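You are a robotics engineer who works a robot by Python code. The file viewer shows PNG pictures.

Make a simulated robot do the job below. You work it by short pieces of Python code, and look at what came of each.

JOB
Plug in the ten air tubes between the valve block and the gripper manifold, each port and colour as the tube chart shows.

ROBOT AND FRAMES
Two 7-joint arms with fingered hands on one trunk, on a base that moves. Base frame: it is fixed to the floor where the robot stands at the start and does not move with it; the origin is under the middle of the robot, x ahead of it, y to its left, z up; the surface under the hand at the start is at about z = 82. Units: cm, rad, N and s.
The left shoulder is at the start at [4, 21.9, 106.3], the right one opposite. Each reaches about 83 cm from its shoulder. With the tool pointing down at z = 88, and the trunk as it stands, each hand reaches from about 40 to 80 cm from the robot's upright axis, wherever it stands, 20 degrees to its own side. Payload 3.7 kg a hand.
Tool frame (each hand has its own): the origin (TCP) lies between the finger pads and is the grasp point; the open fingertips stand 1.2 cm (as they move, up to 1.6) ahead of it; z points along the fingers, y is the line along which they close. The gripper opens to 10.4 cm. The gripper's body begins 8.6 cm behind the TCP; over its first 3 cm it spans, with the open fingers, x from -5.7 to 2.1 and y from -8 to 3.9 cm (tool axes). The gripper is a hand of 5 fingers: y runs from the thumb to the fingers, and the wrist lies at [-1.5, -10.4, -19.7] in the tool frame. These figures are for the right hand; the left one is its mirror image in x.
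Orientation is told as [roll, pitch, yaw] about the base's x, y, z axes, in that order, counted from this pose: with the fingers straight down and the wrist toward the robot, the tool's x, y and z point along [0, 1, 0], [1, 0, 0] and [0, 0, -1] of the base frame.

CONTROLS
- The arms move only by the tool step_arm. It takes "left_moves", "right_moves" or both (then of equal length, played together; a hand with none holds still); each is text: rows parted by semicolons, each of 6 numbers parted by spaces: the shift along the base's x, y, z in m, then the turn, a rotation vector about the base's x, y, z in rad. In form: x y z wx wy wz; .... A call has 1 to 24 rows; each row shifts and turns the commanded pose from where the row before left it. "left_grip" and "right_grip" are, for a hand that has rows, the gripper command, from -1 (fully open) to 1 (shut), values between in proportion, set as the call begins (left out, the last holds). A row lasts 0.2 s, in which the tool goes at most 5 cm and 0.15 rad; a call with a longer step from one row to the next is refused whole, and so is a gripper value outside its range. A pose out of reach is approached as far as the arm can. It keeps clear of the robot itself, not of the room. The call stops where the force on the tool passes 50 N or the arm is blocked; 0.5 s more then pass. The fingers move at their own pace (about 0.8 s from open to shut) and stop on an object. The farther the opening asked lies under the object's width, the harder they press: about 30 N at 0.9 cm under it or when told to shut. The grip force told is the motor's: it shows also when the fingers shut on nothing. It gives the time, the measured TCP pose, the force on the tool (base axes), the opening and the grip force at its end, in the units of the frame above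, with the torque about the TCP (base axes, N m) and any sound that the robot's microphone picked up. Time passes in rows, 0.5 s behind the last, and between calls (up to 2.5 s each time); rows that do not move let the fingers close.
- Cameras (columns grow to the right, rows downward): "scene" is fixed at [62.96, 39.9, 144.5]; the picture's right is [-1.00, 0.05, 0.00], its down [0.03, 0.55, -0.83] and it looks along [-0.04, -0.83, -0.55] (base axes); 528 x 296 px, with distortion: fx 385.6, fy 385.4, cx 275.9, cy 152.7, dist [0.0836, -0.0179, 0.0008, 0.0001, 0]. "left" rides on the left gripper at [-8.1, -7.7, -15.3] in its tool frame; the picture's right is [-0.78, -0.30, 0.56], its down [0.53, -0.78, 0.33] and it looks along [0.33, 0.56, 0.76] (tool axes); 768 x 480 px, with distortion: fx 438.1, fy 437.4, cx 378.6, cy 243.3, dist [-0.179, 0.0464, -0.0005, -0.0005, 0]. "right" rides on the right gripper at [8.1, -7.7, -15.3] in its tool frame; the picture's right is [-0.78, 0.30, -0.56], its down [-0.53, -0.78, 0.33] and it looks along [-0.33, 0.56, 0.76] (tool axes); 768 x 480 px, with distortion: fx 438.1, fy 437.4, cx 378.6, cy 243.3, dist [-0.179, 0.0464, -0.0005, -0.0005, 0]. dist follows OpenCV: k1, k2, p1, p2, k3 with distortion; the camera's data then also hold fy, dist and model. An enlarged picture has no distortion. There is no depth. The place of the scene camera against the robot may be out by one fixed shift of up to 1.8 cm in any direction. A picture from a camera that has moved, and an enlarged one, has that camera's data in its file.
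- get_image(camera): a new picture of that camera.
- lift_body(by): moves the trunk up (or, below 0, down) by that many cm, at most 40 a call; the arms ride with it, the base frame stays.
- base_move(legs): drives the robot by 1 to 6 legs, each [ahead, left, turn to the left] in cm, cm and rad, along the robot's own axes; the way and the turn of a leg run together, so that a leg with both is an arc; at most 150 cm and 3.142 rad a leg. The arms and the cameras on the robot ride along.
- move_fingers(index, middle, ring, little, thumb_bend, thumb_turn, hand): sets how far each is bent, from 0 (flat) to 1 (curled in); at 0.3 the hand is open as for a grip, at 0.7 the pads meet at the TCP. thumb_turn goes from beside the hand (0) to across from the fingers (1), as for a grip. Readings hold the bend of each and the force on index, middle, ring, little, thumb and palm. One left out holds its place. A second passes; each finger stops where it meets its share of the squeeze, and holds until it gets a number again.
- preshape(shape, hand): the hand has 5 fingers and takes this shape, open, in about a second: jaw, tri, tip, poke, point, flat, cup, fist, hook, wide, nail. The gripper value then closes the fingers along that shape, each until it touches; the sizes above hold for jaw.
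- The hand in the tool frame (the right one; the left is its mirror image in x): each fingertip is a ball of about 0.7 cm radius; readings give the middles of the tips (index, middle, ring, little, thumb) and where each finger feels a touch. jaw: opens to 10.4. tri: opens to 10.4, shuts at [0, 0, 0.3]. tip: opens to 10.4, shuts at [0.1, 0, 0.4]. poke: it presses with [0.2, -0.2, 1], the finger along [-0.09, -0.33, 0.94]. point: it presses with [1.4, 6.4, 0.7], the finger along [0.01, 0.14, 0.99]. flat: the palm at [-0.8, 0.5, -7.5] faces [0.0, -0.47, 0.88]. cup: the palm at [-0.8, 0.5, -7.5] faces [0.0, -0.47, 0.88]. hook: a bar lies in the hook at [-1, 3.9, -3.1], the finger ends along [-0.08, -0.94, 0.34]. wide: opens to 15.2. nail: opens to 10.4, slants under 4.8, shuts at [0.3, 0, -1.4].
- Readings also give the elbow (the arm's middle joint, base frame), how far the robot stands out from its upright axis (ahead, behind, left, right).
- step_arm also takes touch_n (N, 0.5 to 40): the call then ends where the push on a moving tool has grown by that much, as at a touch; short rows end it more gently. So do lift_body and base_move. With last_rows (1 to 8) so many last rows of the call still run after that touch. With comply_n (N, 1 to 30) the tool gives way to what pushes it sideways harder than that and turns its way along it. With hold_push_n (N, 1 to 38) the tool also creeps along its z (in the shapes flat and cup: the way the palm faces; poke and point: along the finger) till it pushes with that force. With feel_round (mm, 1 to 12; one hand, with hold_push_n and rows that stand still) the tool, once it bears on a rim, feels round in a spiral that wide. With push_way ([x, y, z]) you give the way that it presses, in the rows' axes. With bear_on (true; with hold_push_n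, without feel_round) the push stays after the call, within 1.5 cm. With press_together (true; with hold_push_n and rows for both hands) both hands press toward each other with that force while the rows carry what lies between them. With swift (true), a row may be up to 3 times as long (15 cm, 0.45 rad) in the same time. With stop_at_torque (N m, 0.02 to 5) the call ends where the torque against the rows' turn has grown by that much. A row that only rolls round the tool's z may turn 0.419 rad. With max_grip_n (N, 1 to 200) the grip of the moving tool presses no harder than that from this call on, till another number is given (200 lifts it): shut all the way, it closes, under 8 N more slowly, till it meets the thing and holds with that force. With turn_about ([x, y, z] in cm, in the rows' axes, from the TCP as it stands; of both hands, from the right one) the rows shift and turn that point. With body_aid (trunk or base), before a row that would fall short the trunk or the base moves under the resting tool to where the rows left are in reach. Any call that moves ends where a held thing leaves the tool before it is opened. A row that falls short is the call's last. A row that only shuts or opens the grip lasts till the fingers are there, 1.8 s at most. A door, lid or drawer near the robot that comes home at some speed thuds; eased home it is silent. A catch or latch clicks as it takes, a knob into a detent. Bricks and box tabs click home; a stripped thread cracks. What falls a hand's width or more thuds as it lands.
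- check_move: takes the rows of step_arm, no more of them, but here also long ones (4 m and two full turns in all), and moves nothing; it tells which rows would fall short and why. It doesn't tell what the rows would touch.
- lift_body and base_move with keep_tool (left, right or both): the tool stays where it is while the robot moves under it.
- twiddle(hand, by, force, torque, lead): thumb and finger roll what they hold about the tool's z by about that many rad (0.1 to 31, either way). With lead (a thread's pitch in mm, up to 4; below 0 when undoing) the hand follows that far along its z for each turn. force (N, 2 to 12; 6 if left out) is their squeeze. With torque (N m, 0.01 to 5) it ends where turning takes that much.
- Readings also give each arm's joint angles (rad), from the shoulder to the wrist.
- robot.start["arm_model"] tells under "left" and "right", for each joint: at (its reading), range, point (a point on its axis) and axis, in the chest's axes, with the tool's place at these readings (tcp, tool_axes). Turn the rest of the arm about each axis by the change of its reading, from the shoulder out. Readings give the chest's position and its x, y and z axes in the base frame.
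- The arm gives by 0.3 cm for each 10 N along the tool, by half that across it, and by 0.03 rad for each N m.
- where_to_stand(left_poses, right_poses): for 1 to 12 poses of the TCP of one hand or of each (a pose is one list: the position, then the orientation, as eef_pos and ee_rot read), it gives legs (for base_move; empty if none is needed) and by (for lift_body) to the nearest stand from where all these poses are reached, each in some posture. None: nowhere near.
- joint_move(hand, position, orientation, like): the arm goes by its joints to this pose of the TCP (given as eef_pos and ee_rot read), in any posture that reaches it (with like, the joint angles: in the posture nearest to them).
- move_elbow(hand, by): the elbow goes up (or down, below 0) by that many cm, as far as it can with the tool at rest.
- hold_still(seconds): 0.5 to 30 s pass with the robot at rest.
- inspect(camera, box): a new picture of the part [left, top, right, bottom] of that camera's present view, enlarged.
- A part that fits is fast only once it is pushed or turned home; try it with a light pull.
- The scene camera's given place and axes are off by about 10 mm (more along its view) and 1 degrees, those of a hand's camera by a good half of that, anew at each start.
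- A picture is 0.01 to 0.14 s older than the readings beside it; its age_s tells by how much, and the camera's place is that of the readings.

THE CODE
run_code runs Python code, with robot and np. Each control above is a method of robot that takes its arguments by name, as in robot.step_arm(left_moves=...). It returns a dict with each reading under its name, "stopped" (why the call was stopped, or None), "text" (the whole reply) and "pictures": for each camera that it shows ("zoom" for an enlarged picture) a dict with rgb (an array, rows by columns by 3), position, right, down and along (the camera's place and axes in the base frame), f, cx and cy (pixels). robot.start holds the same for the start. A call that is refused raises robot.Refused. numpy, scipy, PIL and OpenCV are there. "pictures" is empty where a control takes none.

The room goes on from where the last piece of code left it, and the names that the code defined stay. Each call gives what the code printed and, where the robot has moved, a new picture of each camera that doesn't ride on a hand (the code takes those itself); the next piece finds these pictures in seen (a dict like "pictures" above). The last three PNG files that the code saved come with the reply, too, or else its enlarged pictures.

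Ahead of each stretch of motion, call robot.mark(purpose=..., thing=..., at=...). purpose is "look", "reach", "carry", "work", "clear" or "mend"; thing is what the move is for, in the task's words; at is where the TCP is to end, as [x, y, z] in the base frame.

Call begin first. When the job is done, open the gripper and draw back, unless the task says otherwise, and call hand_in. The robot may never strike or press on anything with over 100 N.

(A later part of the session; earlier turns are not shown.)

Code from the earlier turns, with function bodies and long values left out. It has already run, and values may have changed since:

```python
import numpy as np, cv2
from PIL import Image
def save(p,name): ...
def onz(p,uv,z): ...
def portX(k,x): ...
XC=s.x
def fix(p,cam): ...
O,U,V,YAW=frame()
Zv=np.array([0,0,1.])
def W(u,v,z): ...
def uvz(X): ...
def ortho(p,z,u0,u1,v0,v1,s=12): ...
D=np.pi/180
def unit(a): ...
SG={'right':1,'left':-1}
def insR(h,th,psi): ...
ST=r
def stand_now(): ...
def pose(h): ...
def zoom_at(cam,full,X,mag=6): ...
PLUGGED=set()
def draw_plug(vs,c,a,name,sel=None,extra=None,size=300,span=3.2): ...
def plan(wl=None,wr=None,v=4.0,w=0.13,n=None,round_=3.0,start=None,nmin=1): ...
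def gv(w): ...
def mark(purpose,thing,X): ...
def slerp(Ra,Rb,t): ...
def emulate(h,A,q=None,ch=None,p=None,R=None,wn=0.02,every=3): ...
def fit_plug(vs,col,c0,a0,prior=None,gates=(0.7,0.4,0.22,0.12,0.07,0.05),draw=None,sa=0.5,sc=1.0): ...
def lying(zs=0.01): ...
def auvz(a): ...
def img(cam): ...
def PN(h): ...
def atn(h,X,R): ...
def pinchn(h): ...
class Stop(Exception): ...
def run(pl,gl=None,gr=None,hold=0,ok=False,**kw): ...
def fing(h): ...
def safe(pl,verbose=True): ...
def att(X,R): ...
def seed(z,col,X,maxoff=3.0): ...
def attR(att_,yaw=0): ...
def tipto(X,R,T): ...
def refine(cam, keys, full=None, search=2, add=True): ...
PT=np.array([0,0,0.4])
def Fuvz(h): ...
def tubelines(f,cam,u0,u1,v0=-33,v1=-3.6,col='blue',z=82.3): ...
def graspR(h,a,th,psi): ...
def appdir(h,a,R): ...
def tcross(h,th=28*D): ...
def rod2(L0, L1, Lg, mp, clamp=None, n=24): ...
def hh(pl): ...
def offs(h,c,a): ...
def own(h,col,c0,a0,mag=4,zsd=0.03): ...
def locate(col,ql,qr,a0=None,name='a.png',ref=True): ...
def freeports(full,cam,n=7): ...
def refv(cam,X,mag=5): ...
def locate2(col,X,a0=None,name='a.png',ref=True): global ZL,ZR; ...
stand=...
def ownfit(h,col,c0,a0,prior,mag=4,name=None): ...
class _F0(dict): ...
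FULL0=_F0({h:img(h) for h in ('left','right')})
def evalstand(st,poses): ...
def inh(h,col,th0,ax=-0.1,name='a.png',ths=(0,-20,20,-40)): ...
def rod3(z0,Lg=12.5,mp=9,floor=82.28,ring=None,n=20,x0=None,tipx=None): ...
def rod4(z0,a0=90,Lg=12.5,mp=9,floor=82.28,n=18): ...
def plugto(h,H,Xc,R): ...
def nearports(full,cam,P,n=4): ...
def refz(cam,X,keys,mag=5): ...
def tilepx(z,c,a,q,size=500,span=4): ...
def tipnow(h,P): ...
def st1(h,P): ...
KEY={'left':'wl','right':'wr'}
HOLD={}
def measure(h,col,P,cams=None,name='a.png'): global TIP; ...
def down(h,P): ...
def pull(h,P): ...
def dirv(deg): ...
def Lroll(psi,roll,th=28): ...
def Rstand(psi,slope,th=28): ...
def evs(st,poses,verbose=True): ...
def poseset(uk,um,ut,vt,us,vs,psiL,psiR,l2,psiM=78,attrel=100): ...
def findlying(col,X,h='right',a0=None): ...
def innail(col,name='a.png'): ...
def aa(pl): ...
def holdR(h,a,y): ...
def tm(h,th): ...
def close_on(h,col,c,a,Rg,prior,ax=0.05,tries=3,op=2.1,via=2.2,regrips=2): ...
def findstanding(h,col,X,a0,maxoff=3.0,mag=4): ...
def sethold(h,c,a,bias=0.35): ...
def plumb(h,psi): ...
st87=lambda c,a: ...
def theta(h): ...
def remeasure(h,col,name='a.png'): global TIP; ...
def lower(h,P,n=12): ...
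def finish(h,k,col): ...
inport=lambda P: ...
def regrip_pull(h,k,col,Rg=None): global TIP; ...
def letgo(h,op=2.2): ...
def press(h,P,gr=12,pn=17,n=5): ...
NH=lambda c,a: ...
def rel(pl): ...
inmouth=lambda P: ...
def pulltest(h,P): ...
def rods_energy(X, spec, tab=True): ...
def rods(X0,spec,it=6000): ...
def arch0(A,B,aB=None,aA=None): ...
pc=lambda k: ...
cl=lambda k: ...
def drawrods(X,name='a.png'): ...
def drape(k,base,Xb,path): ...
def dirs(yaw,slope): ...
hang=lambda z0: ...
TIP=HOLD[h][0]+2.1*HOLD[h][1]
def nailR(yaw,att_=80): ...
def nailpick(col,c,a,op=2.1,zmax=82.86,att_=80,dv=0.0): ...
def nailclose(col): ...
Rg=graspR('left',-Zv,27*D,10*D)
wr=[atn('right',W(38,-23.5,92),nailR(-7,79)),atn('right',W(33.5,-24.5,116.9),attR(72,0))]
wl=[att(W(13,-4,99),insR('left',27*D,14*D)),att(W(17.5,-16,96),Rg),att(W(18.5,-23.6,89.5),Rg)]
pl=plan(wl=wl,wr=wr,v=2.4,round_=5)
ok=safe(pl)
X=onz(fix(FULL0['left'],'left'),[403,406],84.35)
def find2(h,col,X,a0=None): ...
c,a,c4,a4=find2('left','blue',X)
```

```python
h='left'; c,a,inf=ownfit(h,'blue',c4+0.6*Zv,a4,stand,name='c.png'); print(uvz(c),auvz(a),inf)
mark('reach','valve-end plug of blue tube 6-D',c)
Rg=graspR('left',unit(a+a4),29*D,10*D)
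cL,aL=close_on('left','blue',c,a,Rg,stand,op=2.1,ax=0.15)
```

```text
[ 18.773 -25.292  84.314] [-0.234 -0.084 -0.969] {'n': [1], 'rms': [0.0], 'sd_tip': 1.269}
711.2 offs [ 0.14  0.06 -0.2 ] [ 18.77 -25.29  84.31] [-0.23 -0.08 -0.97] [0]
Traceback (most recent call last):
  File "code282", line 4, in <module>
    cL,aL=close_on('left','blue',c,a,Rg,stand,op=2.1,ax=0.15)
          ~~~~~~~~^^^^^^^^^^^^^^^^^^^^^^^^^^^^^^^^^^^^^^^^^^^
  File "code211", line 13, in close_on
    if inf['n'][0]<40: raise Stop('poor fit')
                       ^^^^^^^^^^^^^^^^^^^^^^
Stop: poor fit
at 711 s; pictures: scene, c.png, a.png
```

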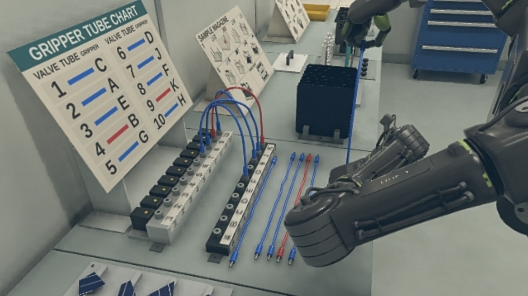

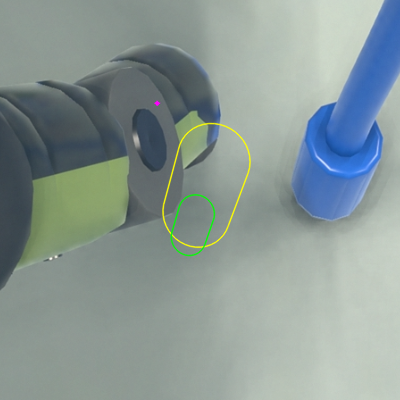

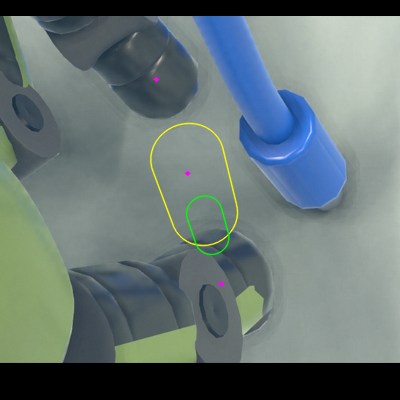

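```python
def track(h,col,X,a0,prior,maxoff=3.0,name='a.png',z0=None):
    z=fix(zoom_at(h,FULL0[h],X,4),h); S=seed(z,col,X,maxoff)
    if S is None: S=X
    o_=z['position']; S=o_+(S-o_)*((X[2] if z0 is None else z0)-o_[2])/(S[2]-o_[2])
    c,a,inf=fit_plug([z],col,S,a0,prior=prior,sa=0.25); print(ST['time_s'],uvz(c).round(2),auvz(a).round(2),inf); draw_plug([z],c,a,name,size=400,span=3); return c,a,inf
c,a,inf=track(h,'blue',c+1.8*U,a,stand)
c,a,inf=track(h,'blue',c,a,stand,name='b.png')
```

```text
711.2 [ 20.48 -25.14  84.38] [-0.03 -0.05 -1.  ] {'n': [170], 'rms': [0.014], 'sd_tip': 0.048}
711.2 [ 20.48 -25.14  84.38] [-0.03 -0.05 -1.  ] {'n': [172], 'rms': [0.013], 'sd_tip': 0.046}
at 711 s; pictures: a.png, b.png
```

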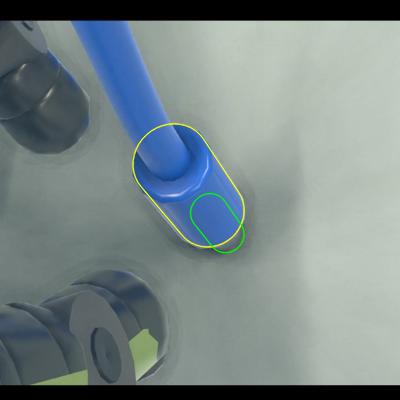

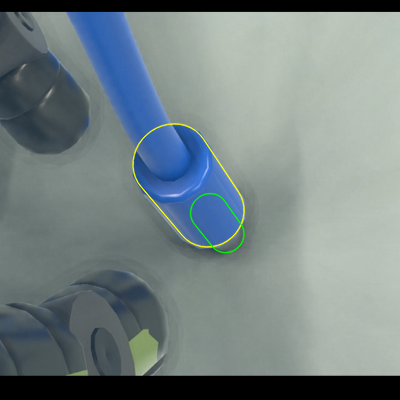

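```python
c,a,c4,a4=find2(h,'blue',c,a)
zc=c4[2]-0.45
prior=stand if zc<84.75 else hang(zc)
c,a,inf=ownfit(h,'blue',c,a,prior)
Rg=graspR('left',a,28*D,10*D)
cL,aL=close_on('left','blue',c,a,Rg,prior,op=2.1,ax=0.15,via=0)
```

```text
standing [ 20.48 -25.14  84.38] [-0.03 -0.05 -1.  ] {'n': [185], 'rms': [0.015], 'sd_tip': 0.046} 
free [ 20.52 -25.2   84.54] [-0.03 -0.04 -1.  ] {'n': [139], 'rms': [0.015], 'sd_tip': 0.416} tip z 81.99
712.2 offs [ 0.16  0.13 -0.12] [ 20.44 -25.15  84.38] [-0.01 -0.02 -1.  ] [163]
713.5 3.5 grip 3.5 4.5 open 0.42 (-0.02, -0.06) [-0.08  1.04  0.51] [ 0.   -1.19  0.4 ]
714.2 8 grip 8.1 8.5 open 0.46 (-0.05, 0.01) [-0.12  0.91  0.39] [ 0.   -1.19  0.4 ]
714.8 8 grip 7.7 8.3 open 0.46 (0.03, -0.06) [-0.12  0.91  0.39] [ 0.   -1.19  0.4 ]
left c [ 20.42 -25.18  84.71] a [-0.05  0.01 -1.  ] tool c [-0.2  -0.13  0.31] axial -0.15 cross 0.08 theta 28.5 skew 3.6 [113]
post [-0.19  0.15 -0.13] [-0.04, -0.02, -0.01] True
hold [-0.05 -0.11  0.59]
at 715 s; pictures: scene, a.png, b.png
```

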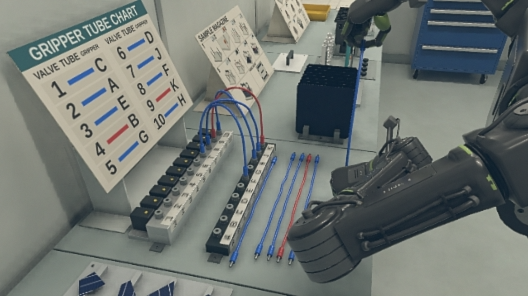

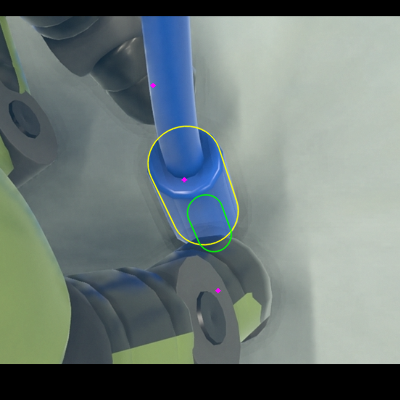

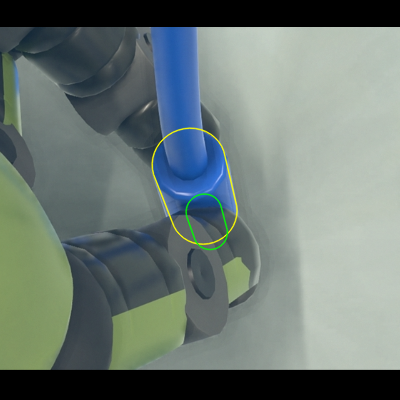

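```python
def to_valve(k,col,psi=12,ul=None):
    global TIP
    h='left'; P=portX(k,XC); uk=uvz(P)[0]; TIP=HOLD[h][0]+2.1*HOLD[h][1]; RL=plumb(h,psi); H=HOLD[h]; p,R=pose(h); c0=uvz(p+R@H[0])
    ul=uk-7 if ul is None else ul
    Lw=np.array([[c0[0]-1,c0[1]+3,90],[(c0[0]+3*ul)/4,-8,93.5],[ul,7,94],[uk-2.5,12.8,92.8]])
    wl=[plugto(h,H,W(*x),RL) for x in Lw]+[tipto(P+1.5*Zv,RL,TIP)]
    wr=[atn('right',W(*(Lw[0]+[13.5,0,30.5])),attR(74,-3)),atn('right',W(*(Lw[1]+[17,-3.5,27.5])),attR(76,-14)),atn('right',W(*(Lw[2]+[18,-8,26])),attR(78,-25)),atn('right',W(uk+16.5,3,116.5),attR(80,-30))]
    return plan(wl=wl,wr=wr,v=3.0,round_=5),P
pl,P6=to_valve('6','blue'); ok=safe(pl); print(ok,aa(pl)); print(rel(pl)[::3])
if ok:
    mark('carry','blue tube 6-D to valve port 6',P6+3.6*Zv)
    run(pl,hold=1); st1('left',P6); fing('right')
    cr=remeasure('left','blue'); print(tipnow('left',P6))
```

```text
left rows 17 arm clr wafer/table [34.3 12.3] hand clr wafer/chart/tent [25.9  4.1 32.1] err 0.0 q [ 1.24  0.4  -1.26  1.04  0.83 -0.92  1.38] elbow [-10. -19. 110.]
right rows 17 arm clr wafer/table [25.9 37.3] hand clr wafer/chart/tent [21.2 21.7 19.3] err 0.0 q [ 1.93  0.05 -1.75  0.83  1.31 -1.49  0.97] elbow [ 43. -31. 131.]
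True (13.4, 16)
[[ 20. -25.  86.  13.   0.  32.  35.]
 [ 18. -19.  91.  14.  -1.  30.  33.]
 [ 16. -11.  93.  16.  -3.  28.  32.]
 [ 14.  -2.  94.  17.  -5.  27.  32.]
 [ 14.   6.  94.  18.  -8.  26.  32.]
 [ 19.  12.  92.  17. -10.  25.  31.]]
719.5 tip [-0.03 -0.08  1.55] F [-0.1  0.3  0.2] grip 8.3 [8.3, 0.0, 0.0, 0.0, 8.3, 0.0] (-0.08, -0.1) x -0.12 0.0
right tips [[0.37, 0.74, -1.28], [0.32, -1.27, -1.5]] F [4.0, 0.0, 0.1, 0.1, 3.5, 0.0] touch [[0.16, 0.29, -1.11], None, None, None, [0.11, -0.7, -1.11]] pinch [ 36.41   2.94 116.76] touch z [np.float64(116.54), np.float64(116.55)]
left c [20.   12.91 92.34] a [ 0.03 -0.02 -1.  ] tool c [-0.25 -0.15  0.3 ] axial -0.17 cross 0.12 theta 27.5 skew 1.9 [94]
   cross 0.18 grip 8.3
[ 0.07 -0.2   1.55]
at 720 s; pictures: scene, a.png
```

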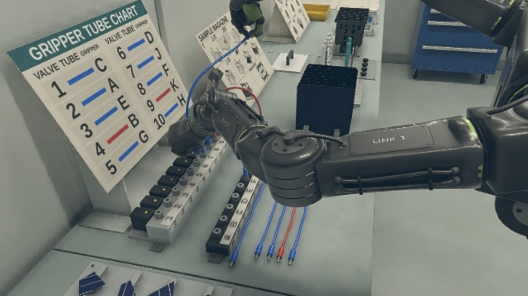

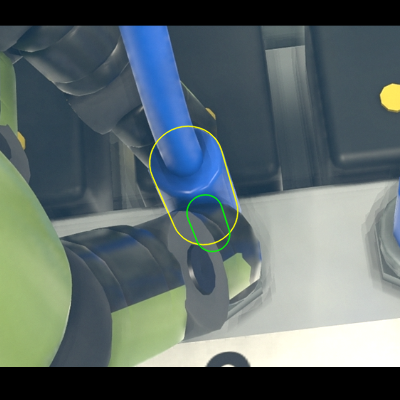

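```python
def insert(h,k):
    P=portX(k,XC); mark('work','plug into port '+k,P+1.4*Zv)
    zt=lower(h,P); print(zt)
    if zt>0.15: print('on rim?'); return False
    sn=press(h,P,gr=12,pn=18,n=6); print('snap',sn)
    if not sn: return False
    ok=pulltest(h,P); print('holds',ok)
    if ok: PLUGGED.add(k)
    return ok
insert('left','6'); fing('right')
```

```text
hover [0.12 0.02 0.62] [-0.   0.1 -0.3]
["stopped in row 7 (left hand): the force on the tool changed by as much as was asked; the commanded pose now lies on the row's line, as far along as the tool got"]
722.4 tip [ 0.07 -0.03 -0.26] F [ 0.1 -0.2 -1.8] grip 8.1 [7.5, 0.0, 0.0, 0.1, 7.9, 0.0] (-0.02, -0.16) x -0.03 0.0
-0.26
723.3 tip [ 0.15  0.02 -0.45] F [-1.5 -1.1  9.8] grip 9.6 [10.8, 0.1, 0.0, 0.0, 13.6, 0.0] (0.02, -0.09) x -0.19 -0.19
['heard: snap']
724.7 tip [ 0.03  0.06 -1.2 ] F [-2.2 -3.3 15.6] grip 11.7 [12.9, 0.1, 0.1, 0.0, 15.9, 0.0] (0.07, 0.03) x -0.17 -0.18
snap True
726.2 tip [-0.01 -0.21 -0.96] F [ 1.8  1.4 -5.8] grip 11.7 [12.3, 0.0, 0.0, 0.0, 10.4, 0.0] (-0.06, -0.1) x -0.27 -0.02
727.1 tip [-0.05 -0.2  -0.92] F [ 3.1  0.9 -8.5] grip 11.2 [11.6, 0.1, 0.1, 0.1, 10.4, 0.1] (-0.07, -0.02) x -0.27 -0.02
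holds True
right tips [[0.37, 0.74, -1.28], [0.24, -1.29, -1.6]] F [3.7, 0.0, 0.0, 0.0, 3.5, 0.1] touch [[0.25, 0.31, -1.14], None, None, None, [0.33, -0.69, -1.02]] pinch [ 36.46   3.07 116.68] touch z [np.float64(116.48), np.float64(116.34)]
at 727 s; pictures: scene
```

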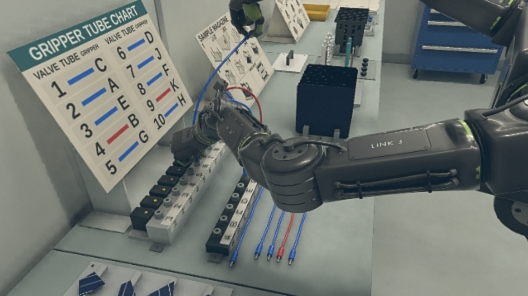

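```python
print(stand_now(), robot.start['arm_model']['left']['range'])
def dw(yaw,slope): return dirs(yaw,slope)@np.array([U,V,Zv])
for u0,k in ((14,'D'),(24,'G'),(6,'B'),(15,'E'),(1,'A'),(8,'C')):
    P=portX(k,XC); ap=dw(-95,62)
    for hh_ in ('left','right'):
      out=[]
      for psi in (45,60,75,90):
        Rg=graspR(hh_,ap,32*D,psi*D); Ri=insR(hh_,32*D,psi*D); s=SG[hh_]
        w0=[att(W(u0+8*s,-8,100),insR(hh_,32*D,30*D))]
        p2=plan(**{KEY[hh_]:w0+[att(W(u0,-7.5,84.2),Rg)]},v=4); o=emulate(hh_,p2[hh_],every=0); e1=o[-1][2]; q1=o[-1][0]
        p2=plan(**{KEY[hh_]:w0+[att(W(u0,-7.5,84.2),Rg),att(P+1.3*Zv,Ri)]},v=4); o=emulate(hh_,p2[hh_],every=0); e2=o[-1][2]; q2=o[-1][0]
        out.append(f"{psi}: {e1:.1f}/{e2:.1f} J2 {q1[1]:.2f} J6 {q1[5]:.2f} J7 {q2[6]:.2f}")
      print(k,hh_,' | '.join(out))
```

```text
(np.float64(13.653124945037577), np.float64(-58.73901256986938), np.float64(-0.2562181700470173), 119.6) [[-1.15192, 2.96706], [-0.40143, 2.56563], [-2.56563, 2.56563], [0.03491, 2.51327], [-2.86234, 2.86234], [-2.00713, 2.00713], [-3.00197, 3.00197]]
D left 45: 0.0/0.0 J2 0.52 J6 -1.73 J7 2.43 | 60: 0.0/0.0 J2 0.40 J6 -1.91 J7 2.64 | 75: 0.0/0.0 J2 0.29 J6 -2.01 J7 2.86 | 90: 0.0/0.4 J2 0.17 J6 -2.00 J7 3.00
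D right 45: 0.0/0.0 J2 -0.07 J6 -1.41 J7 2.32 | 60: 0.0/0.0 J2 -0.20 J6 -1.59 J7 2.50 | 75: 0.0/0.5 J2 -0.36 J6 -1.72 J7 2.63 | 90: 9.4/13.6 J2 -0.40 J6 -1.80 J7 2.71
G left 45: 0.0/0.0 J2 0.21 J6 -1.75 J7 2.47 | 60: 0.0/0.0 J2 0.08 J6 -1.90 J7 2.65 | 75: 0.0/0.0 J2 -0.06 J6 -1.98 J7 2.83 | 90: 0.0/0.2 J2 -0.22 J6 -1.97 J7 3.00
G right 45: 0.0/0.0 J2 0.20 J6 -1.36 J7 2.23 | 60: 0.0/0.0 J2 0.09 J6 -1.57 J7 2.45 | 75: 0.0/0.0 J2 -0.04 J6 -1.73 J7 2.62 | 90: 0.0/0.0 J2 -0.19 J6 -1.85 J7 2.76
B left 45: 0.0/0.0 J2 0.76 J6 -1.65 J7 2.39 | 60: 0.0/0.0 J2 0.64 J6 -1.86 J7 2.59 | 75: 0.1/0.0 J2 0.53 J6 -2.01 J7 2.79 | 90: 0.1/0.2 J2 0.42 J6 -2.01 J7 3.00
B right 45: 0.0/0.0 J2 -0.33 J6 -1.41 J7 2.32 | 60: 5.8/8.7 J2 -0.40 J6 -1.56 J7 2.45 | 75: 15.5/11.8 J2 -0.40 J6 -1.69 J7 2.56 | 90: 33.5/81.2 J2 -0.40 J6 -1.30 J7 3.00
E left 45: 0.0/0.0 J2 0.49 J6 -1.73 J7 2.45 | 60: 0.0/0.0 J2 0.37 J6 -1.91 J7 2.65 | 75: 0.0/0.0 J2 0.25 J6 -2.01 J7 2.86 | 90: 0.0/0.5 J2 0.14 J6 -2.00 J7 3.00
E right 45: 0.0/0.0 J2 -0.04 J6 -1.41 J7 2.30 | 60: 0.0/0.0 J2 -0.17 J6 -1.59 J7 2.50 | 75: 0.0/0.0 J2 -0.33 J6 -1.72 J7 2.64 | 90: 7.3/3.8 J2 -0.40 J6 -1.80 J7 2.73
A left 45: 0.0/0.0 J2 0.91 J6 -1.58 J7 2.37 | 60: 0.0/0.0 J2 0.79 J6 -1.80 J7 2.56 | 75: 0.0/0.0 J2 0.67 J6 -1.98 J7 2.75 | 90: 0.3/0.2 J2 0.57 J6 -2.01 J7 3.00
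A right 45: 7.3/8.0 J2 -0.40 J6 -1.39 J7 2.27 | 60: 16.3/17.0 J2 -0.40 J6 -1.56 J7 2.43 | 75: 13.5/23.4 J2 -0.40 J6 -1.68 J7 2.74 | 90: 108.3/109.0 J2 -0.40 J6 -2.01 J7 3.00
C left 45: 0.0/0.0 J2 0.70 J6 -1.67 J7 2.41 | 60: 0.0/0.0 J2 0.58 J6 -1.88 J7 2.61 | 75: 0.2/0.0 J2 0.47 J6 -2.01 J7 2.82 | 90: 0.0/0.3 J2 0.36 J6 -2.01 J7 3.00
C right 45: 0.0/0.0 J2 -0.26 J6 -1.41 J7 2.33 | 60: 0.8/0.0 J2 -0.40 J6 -1.57 J7 2.49 | 75: 11.5/10.6 J2 -0.40 J6 -1.69 J7 2.59 | 90: 25.2/15.1 J2 -0.40 J6 -1.98 J7 2.68
at 727 s; pictures: none, as the robot has not moved
```

```python
H=HOLD['right']=NH(*innail('blue'))
p,R=pose('left'); b=appdir('left',-Zv,R); wl0=[(p+1.5*Zv-2.2*b,R),(p+4*Zv-6*b,R),att(W(2,3,99),insR('left',30*D,25*D))]
wr=[plugto('right',H,W(34,-1,116),attR(85,-38)),plugto('right',H,W(26,-7,113),attR(95,-50)),plugto('right',H,W(16.5,-10,103),attR(106,-60)),plugto('right',H,W(16,-8,92),attR(116,-64))]
pl=plan(wl=wl0,wr=wr,v=2.8,round_=4); print(safe(pl),aa(pl))
p2=plan(wr=wr+[plugto('right',H,W(16,-6.5,84.8),attR(120,-65))],v=2.8,round_=4); print(safe(p2))
```

```text
nail hold: tool c [ 0.2  -0.25 -1.11] ahead of balls 0.33 a [-0.97  0.03 -0.23] {'n': [153], 'rms': [0.019], 'sd_tip': 0.239}
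left rows 16 arm clr wafer/table [34.8 19.1] hand clr wafer/chart/tent [29.5  4.2 32.1] err 0.0 q [ 1.21  1.08 -1.25  1.94  0.73 -1.18  1.82] elbow [-29. -27. 114.]
right rows 16 arm clr wafer/table [14.7 19.5] hand clr wafer/chart/tent [21.1 22.7 20.3] err 0.0 q [ 1.52 -0.12 -1.89  1.5   0.84 -1.6   2.76] elbow [ 38. -28. 117.]
True (1.7, 11)
right rows 19 arm clr wafer/table [ 9.8 11.6] hand clr wafer/chart/tent [21.1 22.7 20.3] err 0.0 q [ 1.27 -0.13 -1.88  1.34  0.56 -1.54  2.76] elbow [ 37. -30. 110.]
True
at 727 s; pictures: scene, a.png
```

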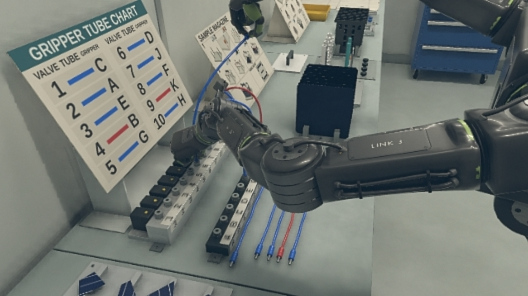

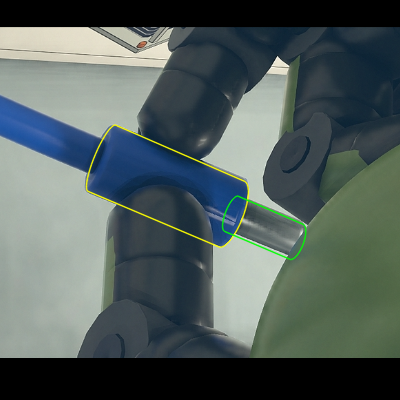

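```python
mark('clear','plug in valve port 6',W(-5,2,98))
wl=letgo('left',2.2); wl=wl+[att(W(-5,2,98),insR('left',32*D,15*D))]
wr=[plugto('right',H,W(35,0,116),attR(80,-36)),plugto('right',H,W(27,-7,113),attR(88,-50)),plugto('right',H,W(16.5,-10,103),attR(104,-60)),plugto('right',H,W(16,-8,92),attR(116,-64))]
a_=plan(wl=wl,v=3.2,round_=4)['left']; b_=plan(wr=wr,v=2.8,round_=4)['right']
def both(A,B,da=0,db=0):
    A=np.vstack([np.zeros((da,6)),A]); B=np.vstack([np.zeros((db,6)),B]); N=max(len(A),len(B)); return {'left':np.vstack([A,np.zeros((N-len(A),6))]),'right':np.vstack([B,np.zeros((N-len(B),6))])}
pl=both(a_,b_,0,1); ok=safe(pl); cl_=aa(pl); print(ok,cl_)
if ok and cl_[0]>4:
    mark('carry','second plug of 6-D to the lane in front of the manifold',W(16,-6.5,85)); run(pl)
    fing('right'); FULL0['right']=img('right'); save(FULL0['right'],'b.png')
```

```text
left rows 17 arm clr wafer/table [35.4 19.4] hand clr wafer/chart/tent [30.   4.4 32.7] err 0.0 q [ 1.16  1.32 -1.26  1.9   0.97 -0.81  1.47] elbow [-34. -33. 116.]
right rows 17 arm clr wafer/table [15.1 19.5] hand clr wafer/chart/tent [20.8 21.8 19.4] err 0.0 q [ 1.53 -0.12 -1.9   1.5   0.85 -1.59  2.76] elbow [ 38. -28. 118.]
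True (8.2, 12)
right tips [[0.37, 0.74, -1.28], [0.24, -1.24, -1.49]] F [3.9, 0.0, 0.1, 0.1, 3.9, 0.0] touch [[0.31, 0.38, -0.99], None, None, None, [-0.06, -0.78, -0.91]] pinch [16.37 -8.01 92.18] touch z [np.float64(91.89), np.float64(91.65)]
at 734 s; pictures: scene, b.png
```

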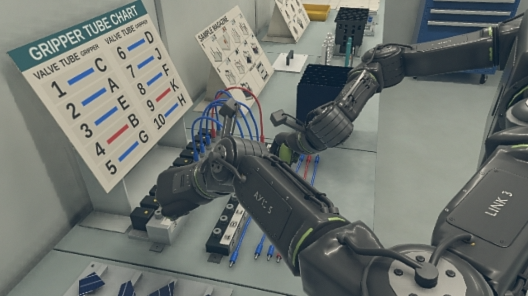

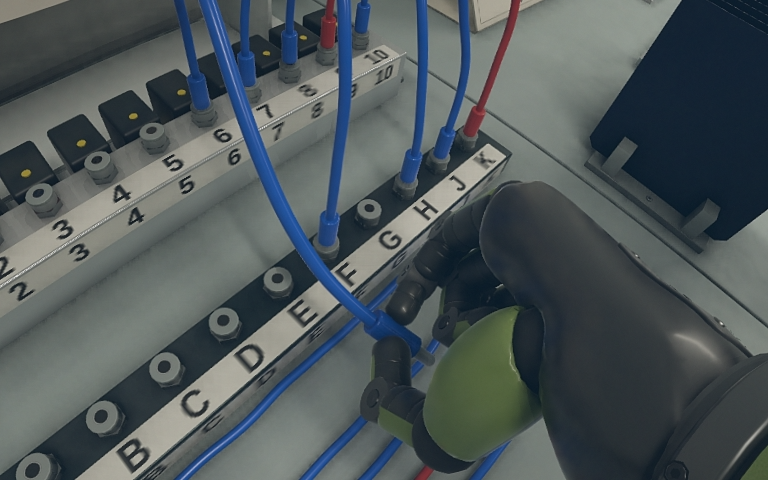

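```python
f=fix(FULL0['right'],'right'); print([uvz(onz(f,q,82.3)).round(1) for q in [(305,478),(335,448),(360,424),(423,362),(437,343),(270,395),(330,345)]])
h='right'; H=HOLD['right']=NH(*innail('blue'))
pl=plan(wr=[plugto(h,H,W(15.5,-6.1,84.3),attR(121,-66))],v=2.2); print(safe(pl))
```

```text
[array([ 9.9, -9.1, 82.3]), array([12.3, -9.1, 82.3]), array([14.3, -9.2, 82.3]), array([20. , -9.4, 82.3]), array([21.7, -9.2, 82.3]), array([11.7, -4.2, 82.3]), array([16.5, -4.4, 82.3])]
nail hold: tool c [ 0.23 -0.27 -0.92] ahead of balls 0.47 a [-1.   -0.06  0.06] {'n': [142], 'rms': [0.015], 'sd_tip': 0.151}
right rows 5 arm clr wafer/table [ 8.1 11. ] hand clr wafer/chart/tent [27.1 25.1 38.4] err 0.0 q [ 1.06 -0.11 -1.62  1.31  0.27 -1.62  2.58] elbow [ 37. -32. 104.]
True
at 734 s; pictures: scene, a.png
```

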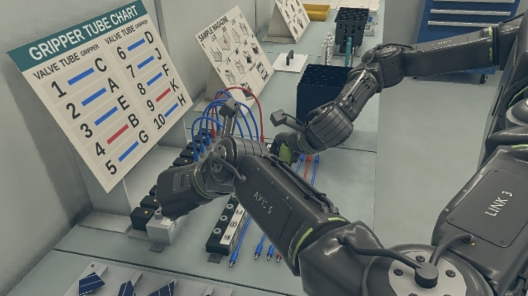

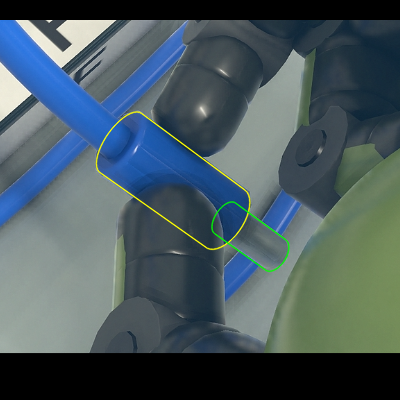

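```python
pl=plan(wr=[plugto(h,H,W(15.5,-6.1,84.05),attR(121,-66))],v=2.2); run(pl); print(Fuvz(h).round(1))
run({h:np.zeros((2,6))},gr=gv(2.6),max_grip_n=5)
p,R=pose(h); ap=dw(-100,60); Rg=graspR('left',ap,30*D,62*D); b=appdir('left',ap,Rg); Xp=W(14.8,-7.8,84.1)-4.0*b-2.5*ap
wr=[(p-3*R[:,2],R),atn(h,W(26,-16,94),nailR(-20,88)),atn(h,W(35,-17.5,89),nailR(0))]
wl=[att(W(3,-7,96),graspR('left',-Zv,30*D,35*D)),att(Xp,Rg)]
pl=both(plan(wl=wl,v=3.0,round_=4)['left'],plan(wr=wr,v=3.0,round_=2.5)['right'],4,0); ok=safe(pl); cl_=aa(pl); print(ok,cl_,uvz(Xp))
```

```text
[-0.   0.1 -0.3]
left rows 15 arm clr wafer/table [26.3 18.3] hand clr wafer/chart/tent [25.5 16.8 34.4] err 0.54 q [ 1.25  0.38 -1.47  1.62  1.   -2.01  2.58] elbow [ -9. -19. 110.]
right rows 15 arm clr wafer/table [ 5.  12.2] hand clr wafer/chart/tent [ 9.  26.1 30.4] err 0.0 q [ 1.29  0.7  -1.73  2.12  0.44 -1.34  1.33] elbow [ 60. -41. 112.]
True (7.3, 14) [13.371 -9.665 88.19 ]
at 737 s; pictures: scene
```

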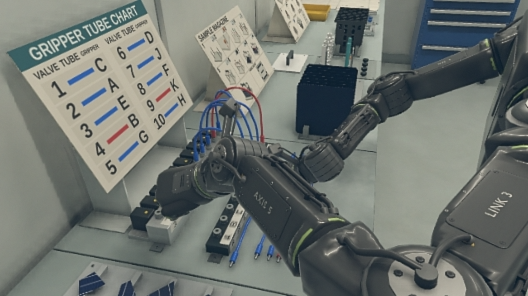

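```python
FULL0['right']=img('right'); save(FULL0['right'],'b.png')
```

```text
at 737 s; pictures: b.png
```

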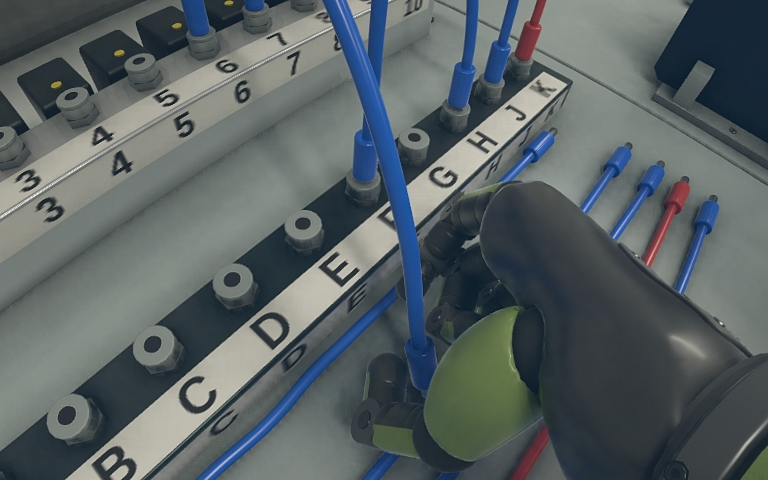

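```python
Rg=graspR('left',ap,32*D,56*D); b=appdir('left',ap,Rg); Xp=W(15.2,-7.8,84.1)-4.0*b-2.5*ap
wr=[(p-4.5*R[:,2]-0.7*V,R),atn(h,W(26,-17,93),nailR(-20,88)),atn(h,W(35,-17.5,89),nailR(0))]
wl=[att(W(3,-7,96),graspR('left',-Zv,31*D,32*D)),att(Xp,Rg)]
pl=both(plan(wl=wl,v=3.0,round_=4)['left'],plan(wr=wr,v=2.8,round_=2.0)['right'],4,0); ok=safe(pl); cl_=aa(pl); print(ok,cl_,uvz(Xp))
if ok and cl_[0]>4:
    mark('reach','second plug of 6-D',W(15.2,-7.8,84.1)); run(pl)
    FULL0['left']=img('left'); save(FULL0['left'],'b.png')
    c,a,inf=track('left','blue',W(15.2,-7.8,84.1),ap,stand)
```

```text
left rows 15 arm clr wafer/table [27.9 17.8] hand clr wafer/chart/tent [26.2 16.8 35.3] err 0.0 q [ 1.18  0.42 -1.38  1.7   0.9  -1.99  2.5 ] elbow [-11. -20. 108.]
right rows 15 arm clr wafer/table [ 4.8 12. ] hand clr wafer/chart/tent [ 9.  26.5 30.4] err 0.0 q [ 1.29  0.7  -1.74  2.12  0.44 -1.34  1.33] elbow [ 60. -41. 112.]
True (6.2, 9) [13.439 -9.502 88.131]
741.4 [15.27 -8.17 83.81] [ 0.18 -0.66 -0.73] {'n': [111], 'rms': [0.027], 'sd_tip': 0.119}
at 741 s; pictures: scene, b.png, a.png
```

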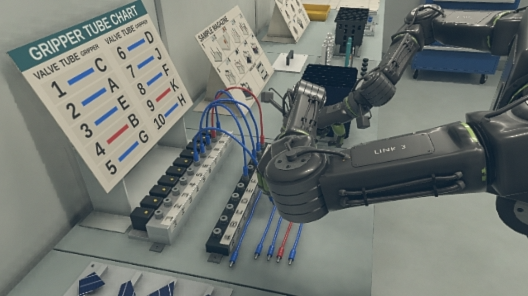

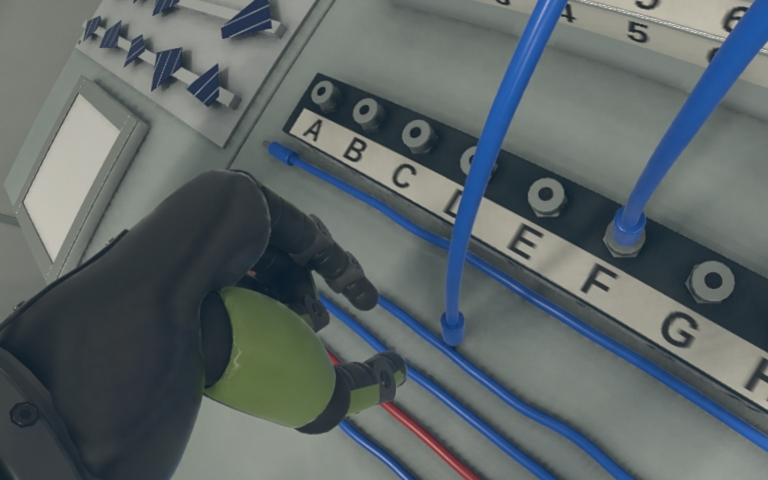

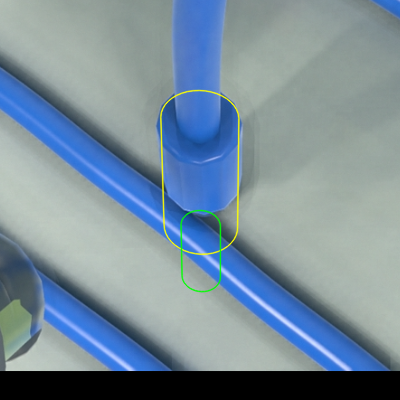

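```python
h='left'; X=onz(fix(FULL0[h],h),[453,328],84.1); print(uvz(X))
z=fix(zoom_at(h,FULL0[h],X,6),h)
res=[]
for sl in (55,62,68):
  for yw in (-110,-95):
    c,a,inf=fit_plug([z],'blue',X,dw(yw,sl),prior=stand,sa=0.12,gates=(0.2,0.12,0.08,0.05)); res.append((inf['n'][0],c,a)); print(sl,yw,uvz(c).round(2),auvz(a).round(2),inf)
_,c,a=max(res,key=lambda r:r[0]); draw_plug([z],c,a,'a.png',size=450,span=3)
```

```text
[15.202 -7.891 84.1  ]
55 -110 [15.22 -7.88 84.21] [-0.07 -0.39 -0.92] {'n': [130], 'rms': [0.025], 'sd_tip': 0.054}
55 -95 [15.22 -7.88 84.21] [-0.07 -0.4  -0.92] {'n': [130], 'rms': [0.025], 'sd_tip': 0.054}
62 -110 [15.22 -7.87 84.21] [-0.07 -0.39 -0.92] {'n': [130], 'rms': [0.026], 'sd_tip': 0.054}
62 -95 [15.22 -7.87 84.21] [-0.07 -0.39 -0.92] {'n': [130], 'rms': [0.025], 'sd_tip': 0.053}
68 -110 [15.22 -7.87 84.21] [-0.07 -0.39 -0.92] {'n': [129], 'rms': [0.026], 'sd_tip': 0.054}
68 -95 [15.22 -7.87 84.21] [-0.07 -0.39 -0.92] {'n': [130], 'rms': [0.026], 'sd_tip': 0.054}
at 741 s; pictures: a.png
```

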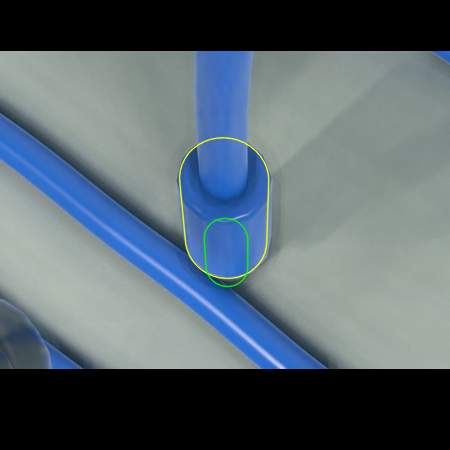

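```python
GATES=(0.35,0.2,0.1,0.06)
def ownfit(h,col,c0,a0,prior,mag=4,name=None):
    z=fix(zoom_at(h,FULL0[h],c0,mag),h)
    c,a,inf=fit_plug([z],col,c0,a0,prior=prior,gates=GATES,sa=0.12)
    if name:
        p,R=pose(h); t=np.array(ST[h+'_fingertips']); draw_plug([z],c,a,name,size=400,extra=[p+R@t[0],p+R@t[4],p+R@PT])
    return c,a,inf
def keep(prior,a0,s=0.04): return lambda c,a:np.r_[prior(c,a),(a-a0)/s]
Rg=graspR('left',a,30*D,58*D)
cL,aL=close_on('left','blue',c,a,Rg,keep(stand,a),op=2.1,ax=0.15)
```

```text
742.8 offs [0.21 0.09 0.02] [15.05 -7.9  84.21] [-0.05 -0.39 -0.92] [142]
744.1 3.5 grip 3.3 3.8 open 0.49 (0.0, 0.08) [-0.15  0.99  0.42] [ 0.02 -1.23  0.26]
745.2 8 grip 8.3 8.7 open 0.49 (0.06, 0.05) [-0.11  0.89  0.35] [ 0.02 -1.23  0.26]
745.7 8 grip 8.1 8.6 open 0.49 (0.07, 0.09) [-0.11  0.89  0.35] [ 0.02 -1.23  0.26]
left c [15.26 -7.8  84.7 ] a [-0.06 -0.38 -0.92] tool c [-0.24 -0.18  0.23] axial -0.16 cross 0.13 theta 28.8 skew -0.2 [111]
post [-0.27  0.13 -0.18] [0.04, 0.06, 0.08] True
hold [-0.   -0.18  0.66]
at 746 s; pictures: scene, a.png, b.png
```

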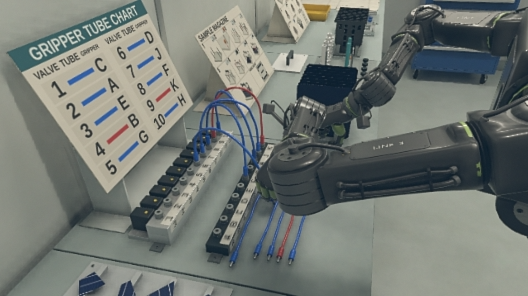

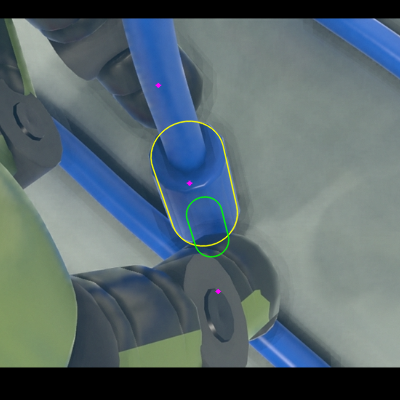

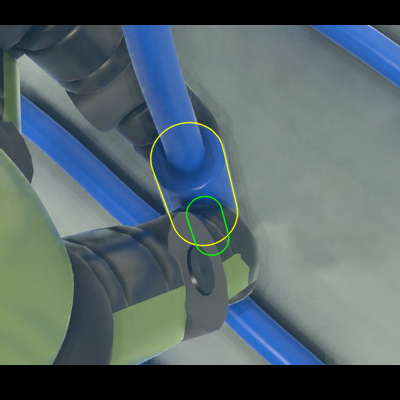

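```python
def to_man(h,k,col,psi):
    global TIP
    P=portX(k,XC); TIP=HOLD[h][0]+2.1*HOLD[h][1]; Rk=plumb(h,psi); p,R=pose(h); t0=p+R@TIP; t1=t0+0.15*(P-t0); t1[2]=max(86.0,t0[2]+0.8); t2=t0+0.6*(P-t0); t2[2]=P[2]+1.9
    pl=plan(**{KEY[h]:[tipto(t1,slerp(R,Rk,0.3),TIP),tipto(t2,slerp(R,Rk,0.8),TIP),tipto(P+1.3*Zv,Rk,TIP)]},v=1.8,w=0.1,round_=1.5)
    if not safe(pl): raise Stop('unsafe')
    mark('carry','second plug to port '+k,P+3.4*Zv); run(pl,hold=1); st1(h,P); cr=remeasure(h,col); print(tipnow(h,P)); return cr
to_man('left','D','blue',58)
```

```text
left rows 8 arm clr wafer/table [25.5 17.6] hand clr wafer/chart/tent [24.4 18.3 34. ] err 0.0 q [ 1.25  0.53 -1.59  1.73  0.52 -1.73  2.65] elbow [-14. -20. 111.]
747.7 tip [-0.18  0.05  1.22] F [ 0.1 -0.1 -1.1] grip 7.8 [8.6, 0.0, 0.1, 0.0, 8.5, 0.1] (-0.02, -0.0) x -0.11 0.02
left c [11.83  0.04 89.53] a [-0.01  0.   -1.  ] tool c [-0.22 -0.18  0.25] axial -0.13 cross 0.13 theta 29.0 skew 0.5 [97]
   cross 0.13 grip 7.8
[-0.2   0.05  1.22]
at 748 s; pictures: scene, a.png
```

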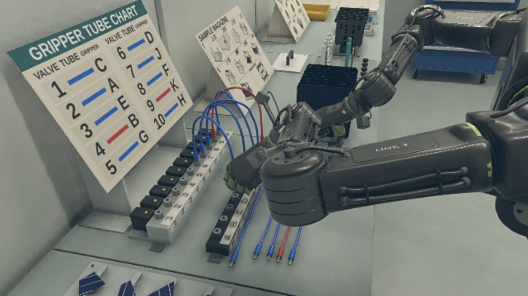

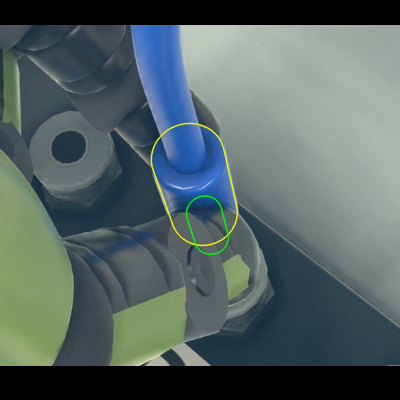

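```python
FULL0['left']=img('left'); save(FULL0['left'],'b.png')
fx,o=refine('left',['A','B','C','E','G'],full=FULL0['left'],add=False); print({k:v.round(2).tolist() for k,v in o.items()})
```

```text
{'C': [-0.1, -0.09], 'E': [-0.1, -0.07]}
at 748 s; pictures: b.png
```

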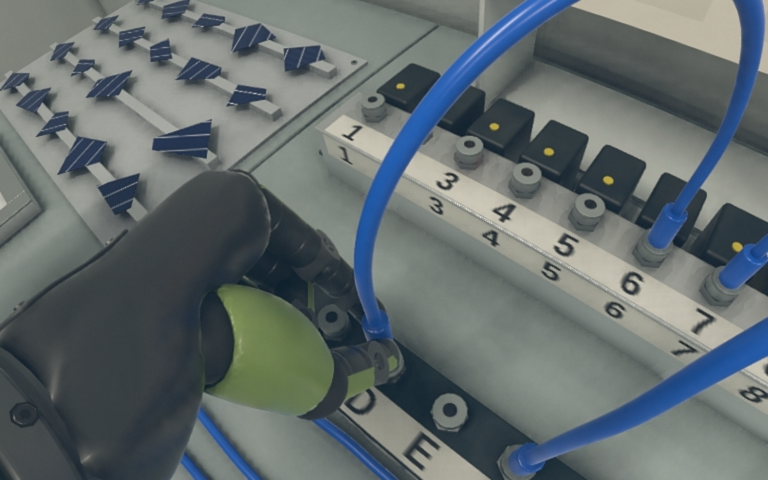

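```python
insert('left','D')
```

```text
hover [0.21 0.03 0.58] [ 0.   0.2 -0.1]
["stopped in row 8 (left hand): the force on the tool changed by as much as was asked; the commanded pose now lies on the row's line, as far along as the tool got"]
750.3 tip [ 0.13 -0.08 -0.58] F [ 0.2 -0.3 -0.4] grip 7.9 [8.5, 0.1, 0.0, 0.1, 8.6, 0.1] (0.03, 0.01) x -0.11 0.02
-0.58
751.1 tip [ 0.12 -0.06 -0.8 ] F [-0.7 -1.1  8. ] grip 9.8 [10.8, 0.0, 0.0, 0.1, 11.0, 0.0] (0.04, -0.03) x -0.29 -0.14
['heard: snap']
752.7 tip [ 0.09  0.05 -1.42] F [-1.9 -2.7 16.6] grip 12.1 [15.7, 0.1, 0.0, 0.0, 16.2, 0.0] (0.11, -0.12) x -0.06 -0.14
snap True
754.2 tip [ 0.06 -0.17 -0.9 ] F [ 0.7  0.4 -8.9] grip 12.0 [11.3, 0.0, 0.0, 0.0, 11.3, 0.1] (0.09, 0.18) x -0.06 0.15
holds True
at 754 s; pictures: scene
```

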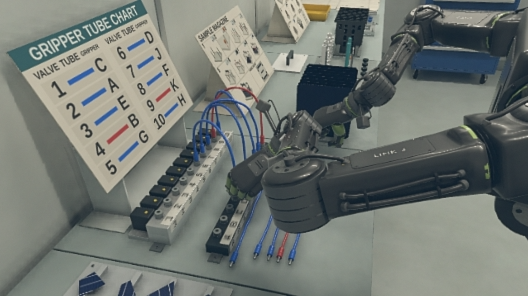

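```python
FULL0['right']=img('right'); save(FULL0['right'],'b.png')
cr_,ar_,inf=findlying('red',W(36,-13.7,82.57))
z=fix(zoom_at('right',FULL0['right'],W(36,-16.4,82.57),4),'right'); c,a,inf=fit_plug([z],'blue',W(36,-16.4,82.57),U,prior=lying(),sa=0.2); print(uvz(c).round(2),auvz(a).round(2),inf); draw_plug([z],c,a,'a.png',size=450,span=5)
```

```text
lying [ 36.01 -13.86  82.57] [ 1.    0.01 -0.  ] {'n': [245], 'rms': [0.017], 'sd_tip': 0.037}
[ 36.   -16.21  82.57] [ 1.    0.01 -0.  ] {'n': [184], 'rms': [0.02], 'sd_tip': 0.03}
at 754 s; pictures: b.png, a.png
```

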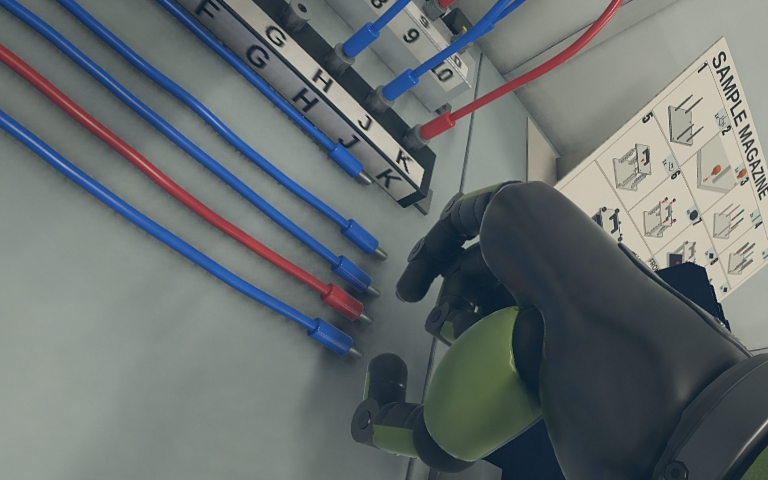

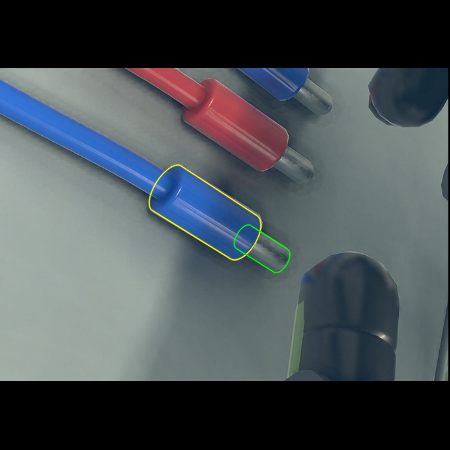

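```python
def omap(cam,u0,u1,v0,v1,s=40,z=82.4,name='a.png'):
    f=fix(img(cam),cam); im=ortho(f,z,u0,u1,v0,v1,s).copy()
    for u in range(int(np.ceil(u0/2))*2,int(u1)+1,2):
        x=int((u-u0)*s); cv2.line(im,(x,0),(x,im.shape[0]),(255,255,0),1); cv2.putText(im,str(u),(x+2,12),0,0.45,(255,255,255),1)
    for v in range(int(np.ceil(v0/2))*2,int(v1)+1,2):
        y=int((v1-v)*s); cv2.line(im,(0,y),(im.shape[1],y),(255,255,0),1); cv2.putText(im,str(v),(2,y-2),0,0.45,(255,255,255),1)
    Image.fromarray(im).save(name)
omap('right',22,40,-20,-2)
```

```text
at 754 s; pictures: a.png
```

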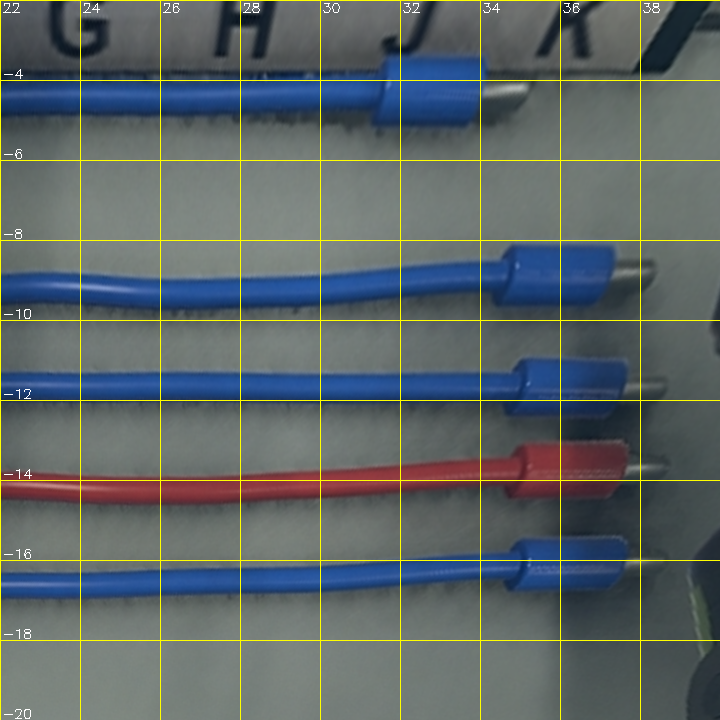

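```python
mark('clear','plug in port D',W(6,-9,96))
wl=letgo('left',2.2); wl=wl+[att(W(7,-10,96),insR('left',30*D,25*D))]
def rake_start(u,vgap,op=2.1): return W(u,vgap-0.07-(op/2+0.73),84.0)
h='right'; Rn=nailR(0); X0=rake_start(33.0,-15.03)
pl=both(plan(wl=wl,v=2.6,round_=3)['left'],plan(wr=[atn(h,X0+1.5*Zv,Rn),atn(h,X0,Rn)],v=1.6,round_=1.0)['right'],0,2); ok=safe(pl); cl_=aa(pl); print(ok,cl_)
if ok and cl_[0]>3:
    mark('reach','blue tube for 5-G',X0); run(pl,gr=gv(2.1),hold=1)
    p,R=pose(h); t=np.array(ST['right_fingertips']); print('index',uvz(p+R@t[0]).round(2),'thumb',uvz(p+R@t[4]).round(2))
    z=fix(zoom_at(h,FULL0[h],W(33.5,-15.5,82.5),3),h); draw_plug([z],c,a,'a.png',size=500,span=5,extra=[p+R@t[0],(p+R@t[0])*[1,1,0]+82.0*Zv])
```

```text
left rows 9 arm clr wafer/table [29.9 16.2] hand clr wafer/chart/tent [29.2 19.3 38.1] err 0.0 q [ 1.22  1.04 -1.46  2.36  0.51 -1.45  2.23] elbow [-28. -26. 113.]
right rows 9 arm clr wafer/table [ 7.1 12.9] hand clr wafer/chart/tent [ 9.  32.1 30.5] err 0.0 q [ 1.19  0.6  -1.77  2.    0.33 -1.31  1.38] elbow [ 58. -40. 109.]
True (6.6, 0)
index [ 32.86 -15.04  84.12] thumb [ 32.96 -18.62  83.95]
at 760 s; pictures: scene, a.png
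```

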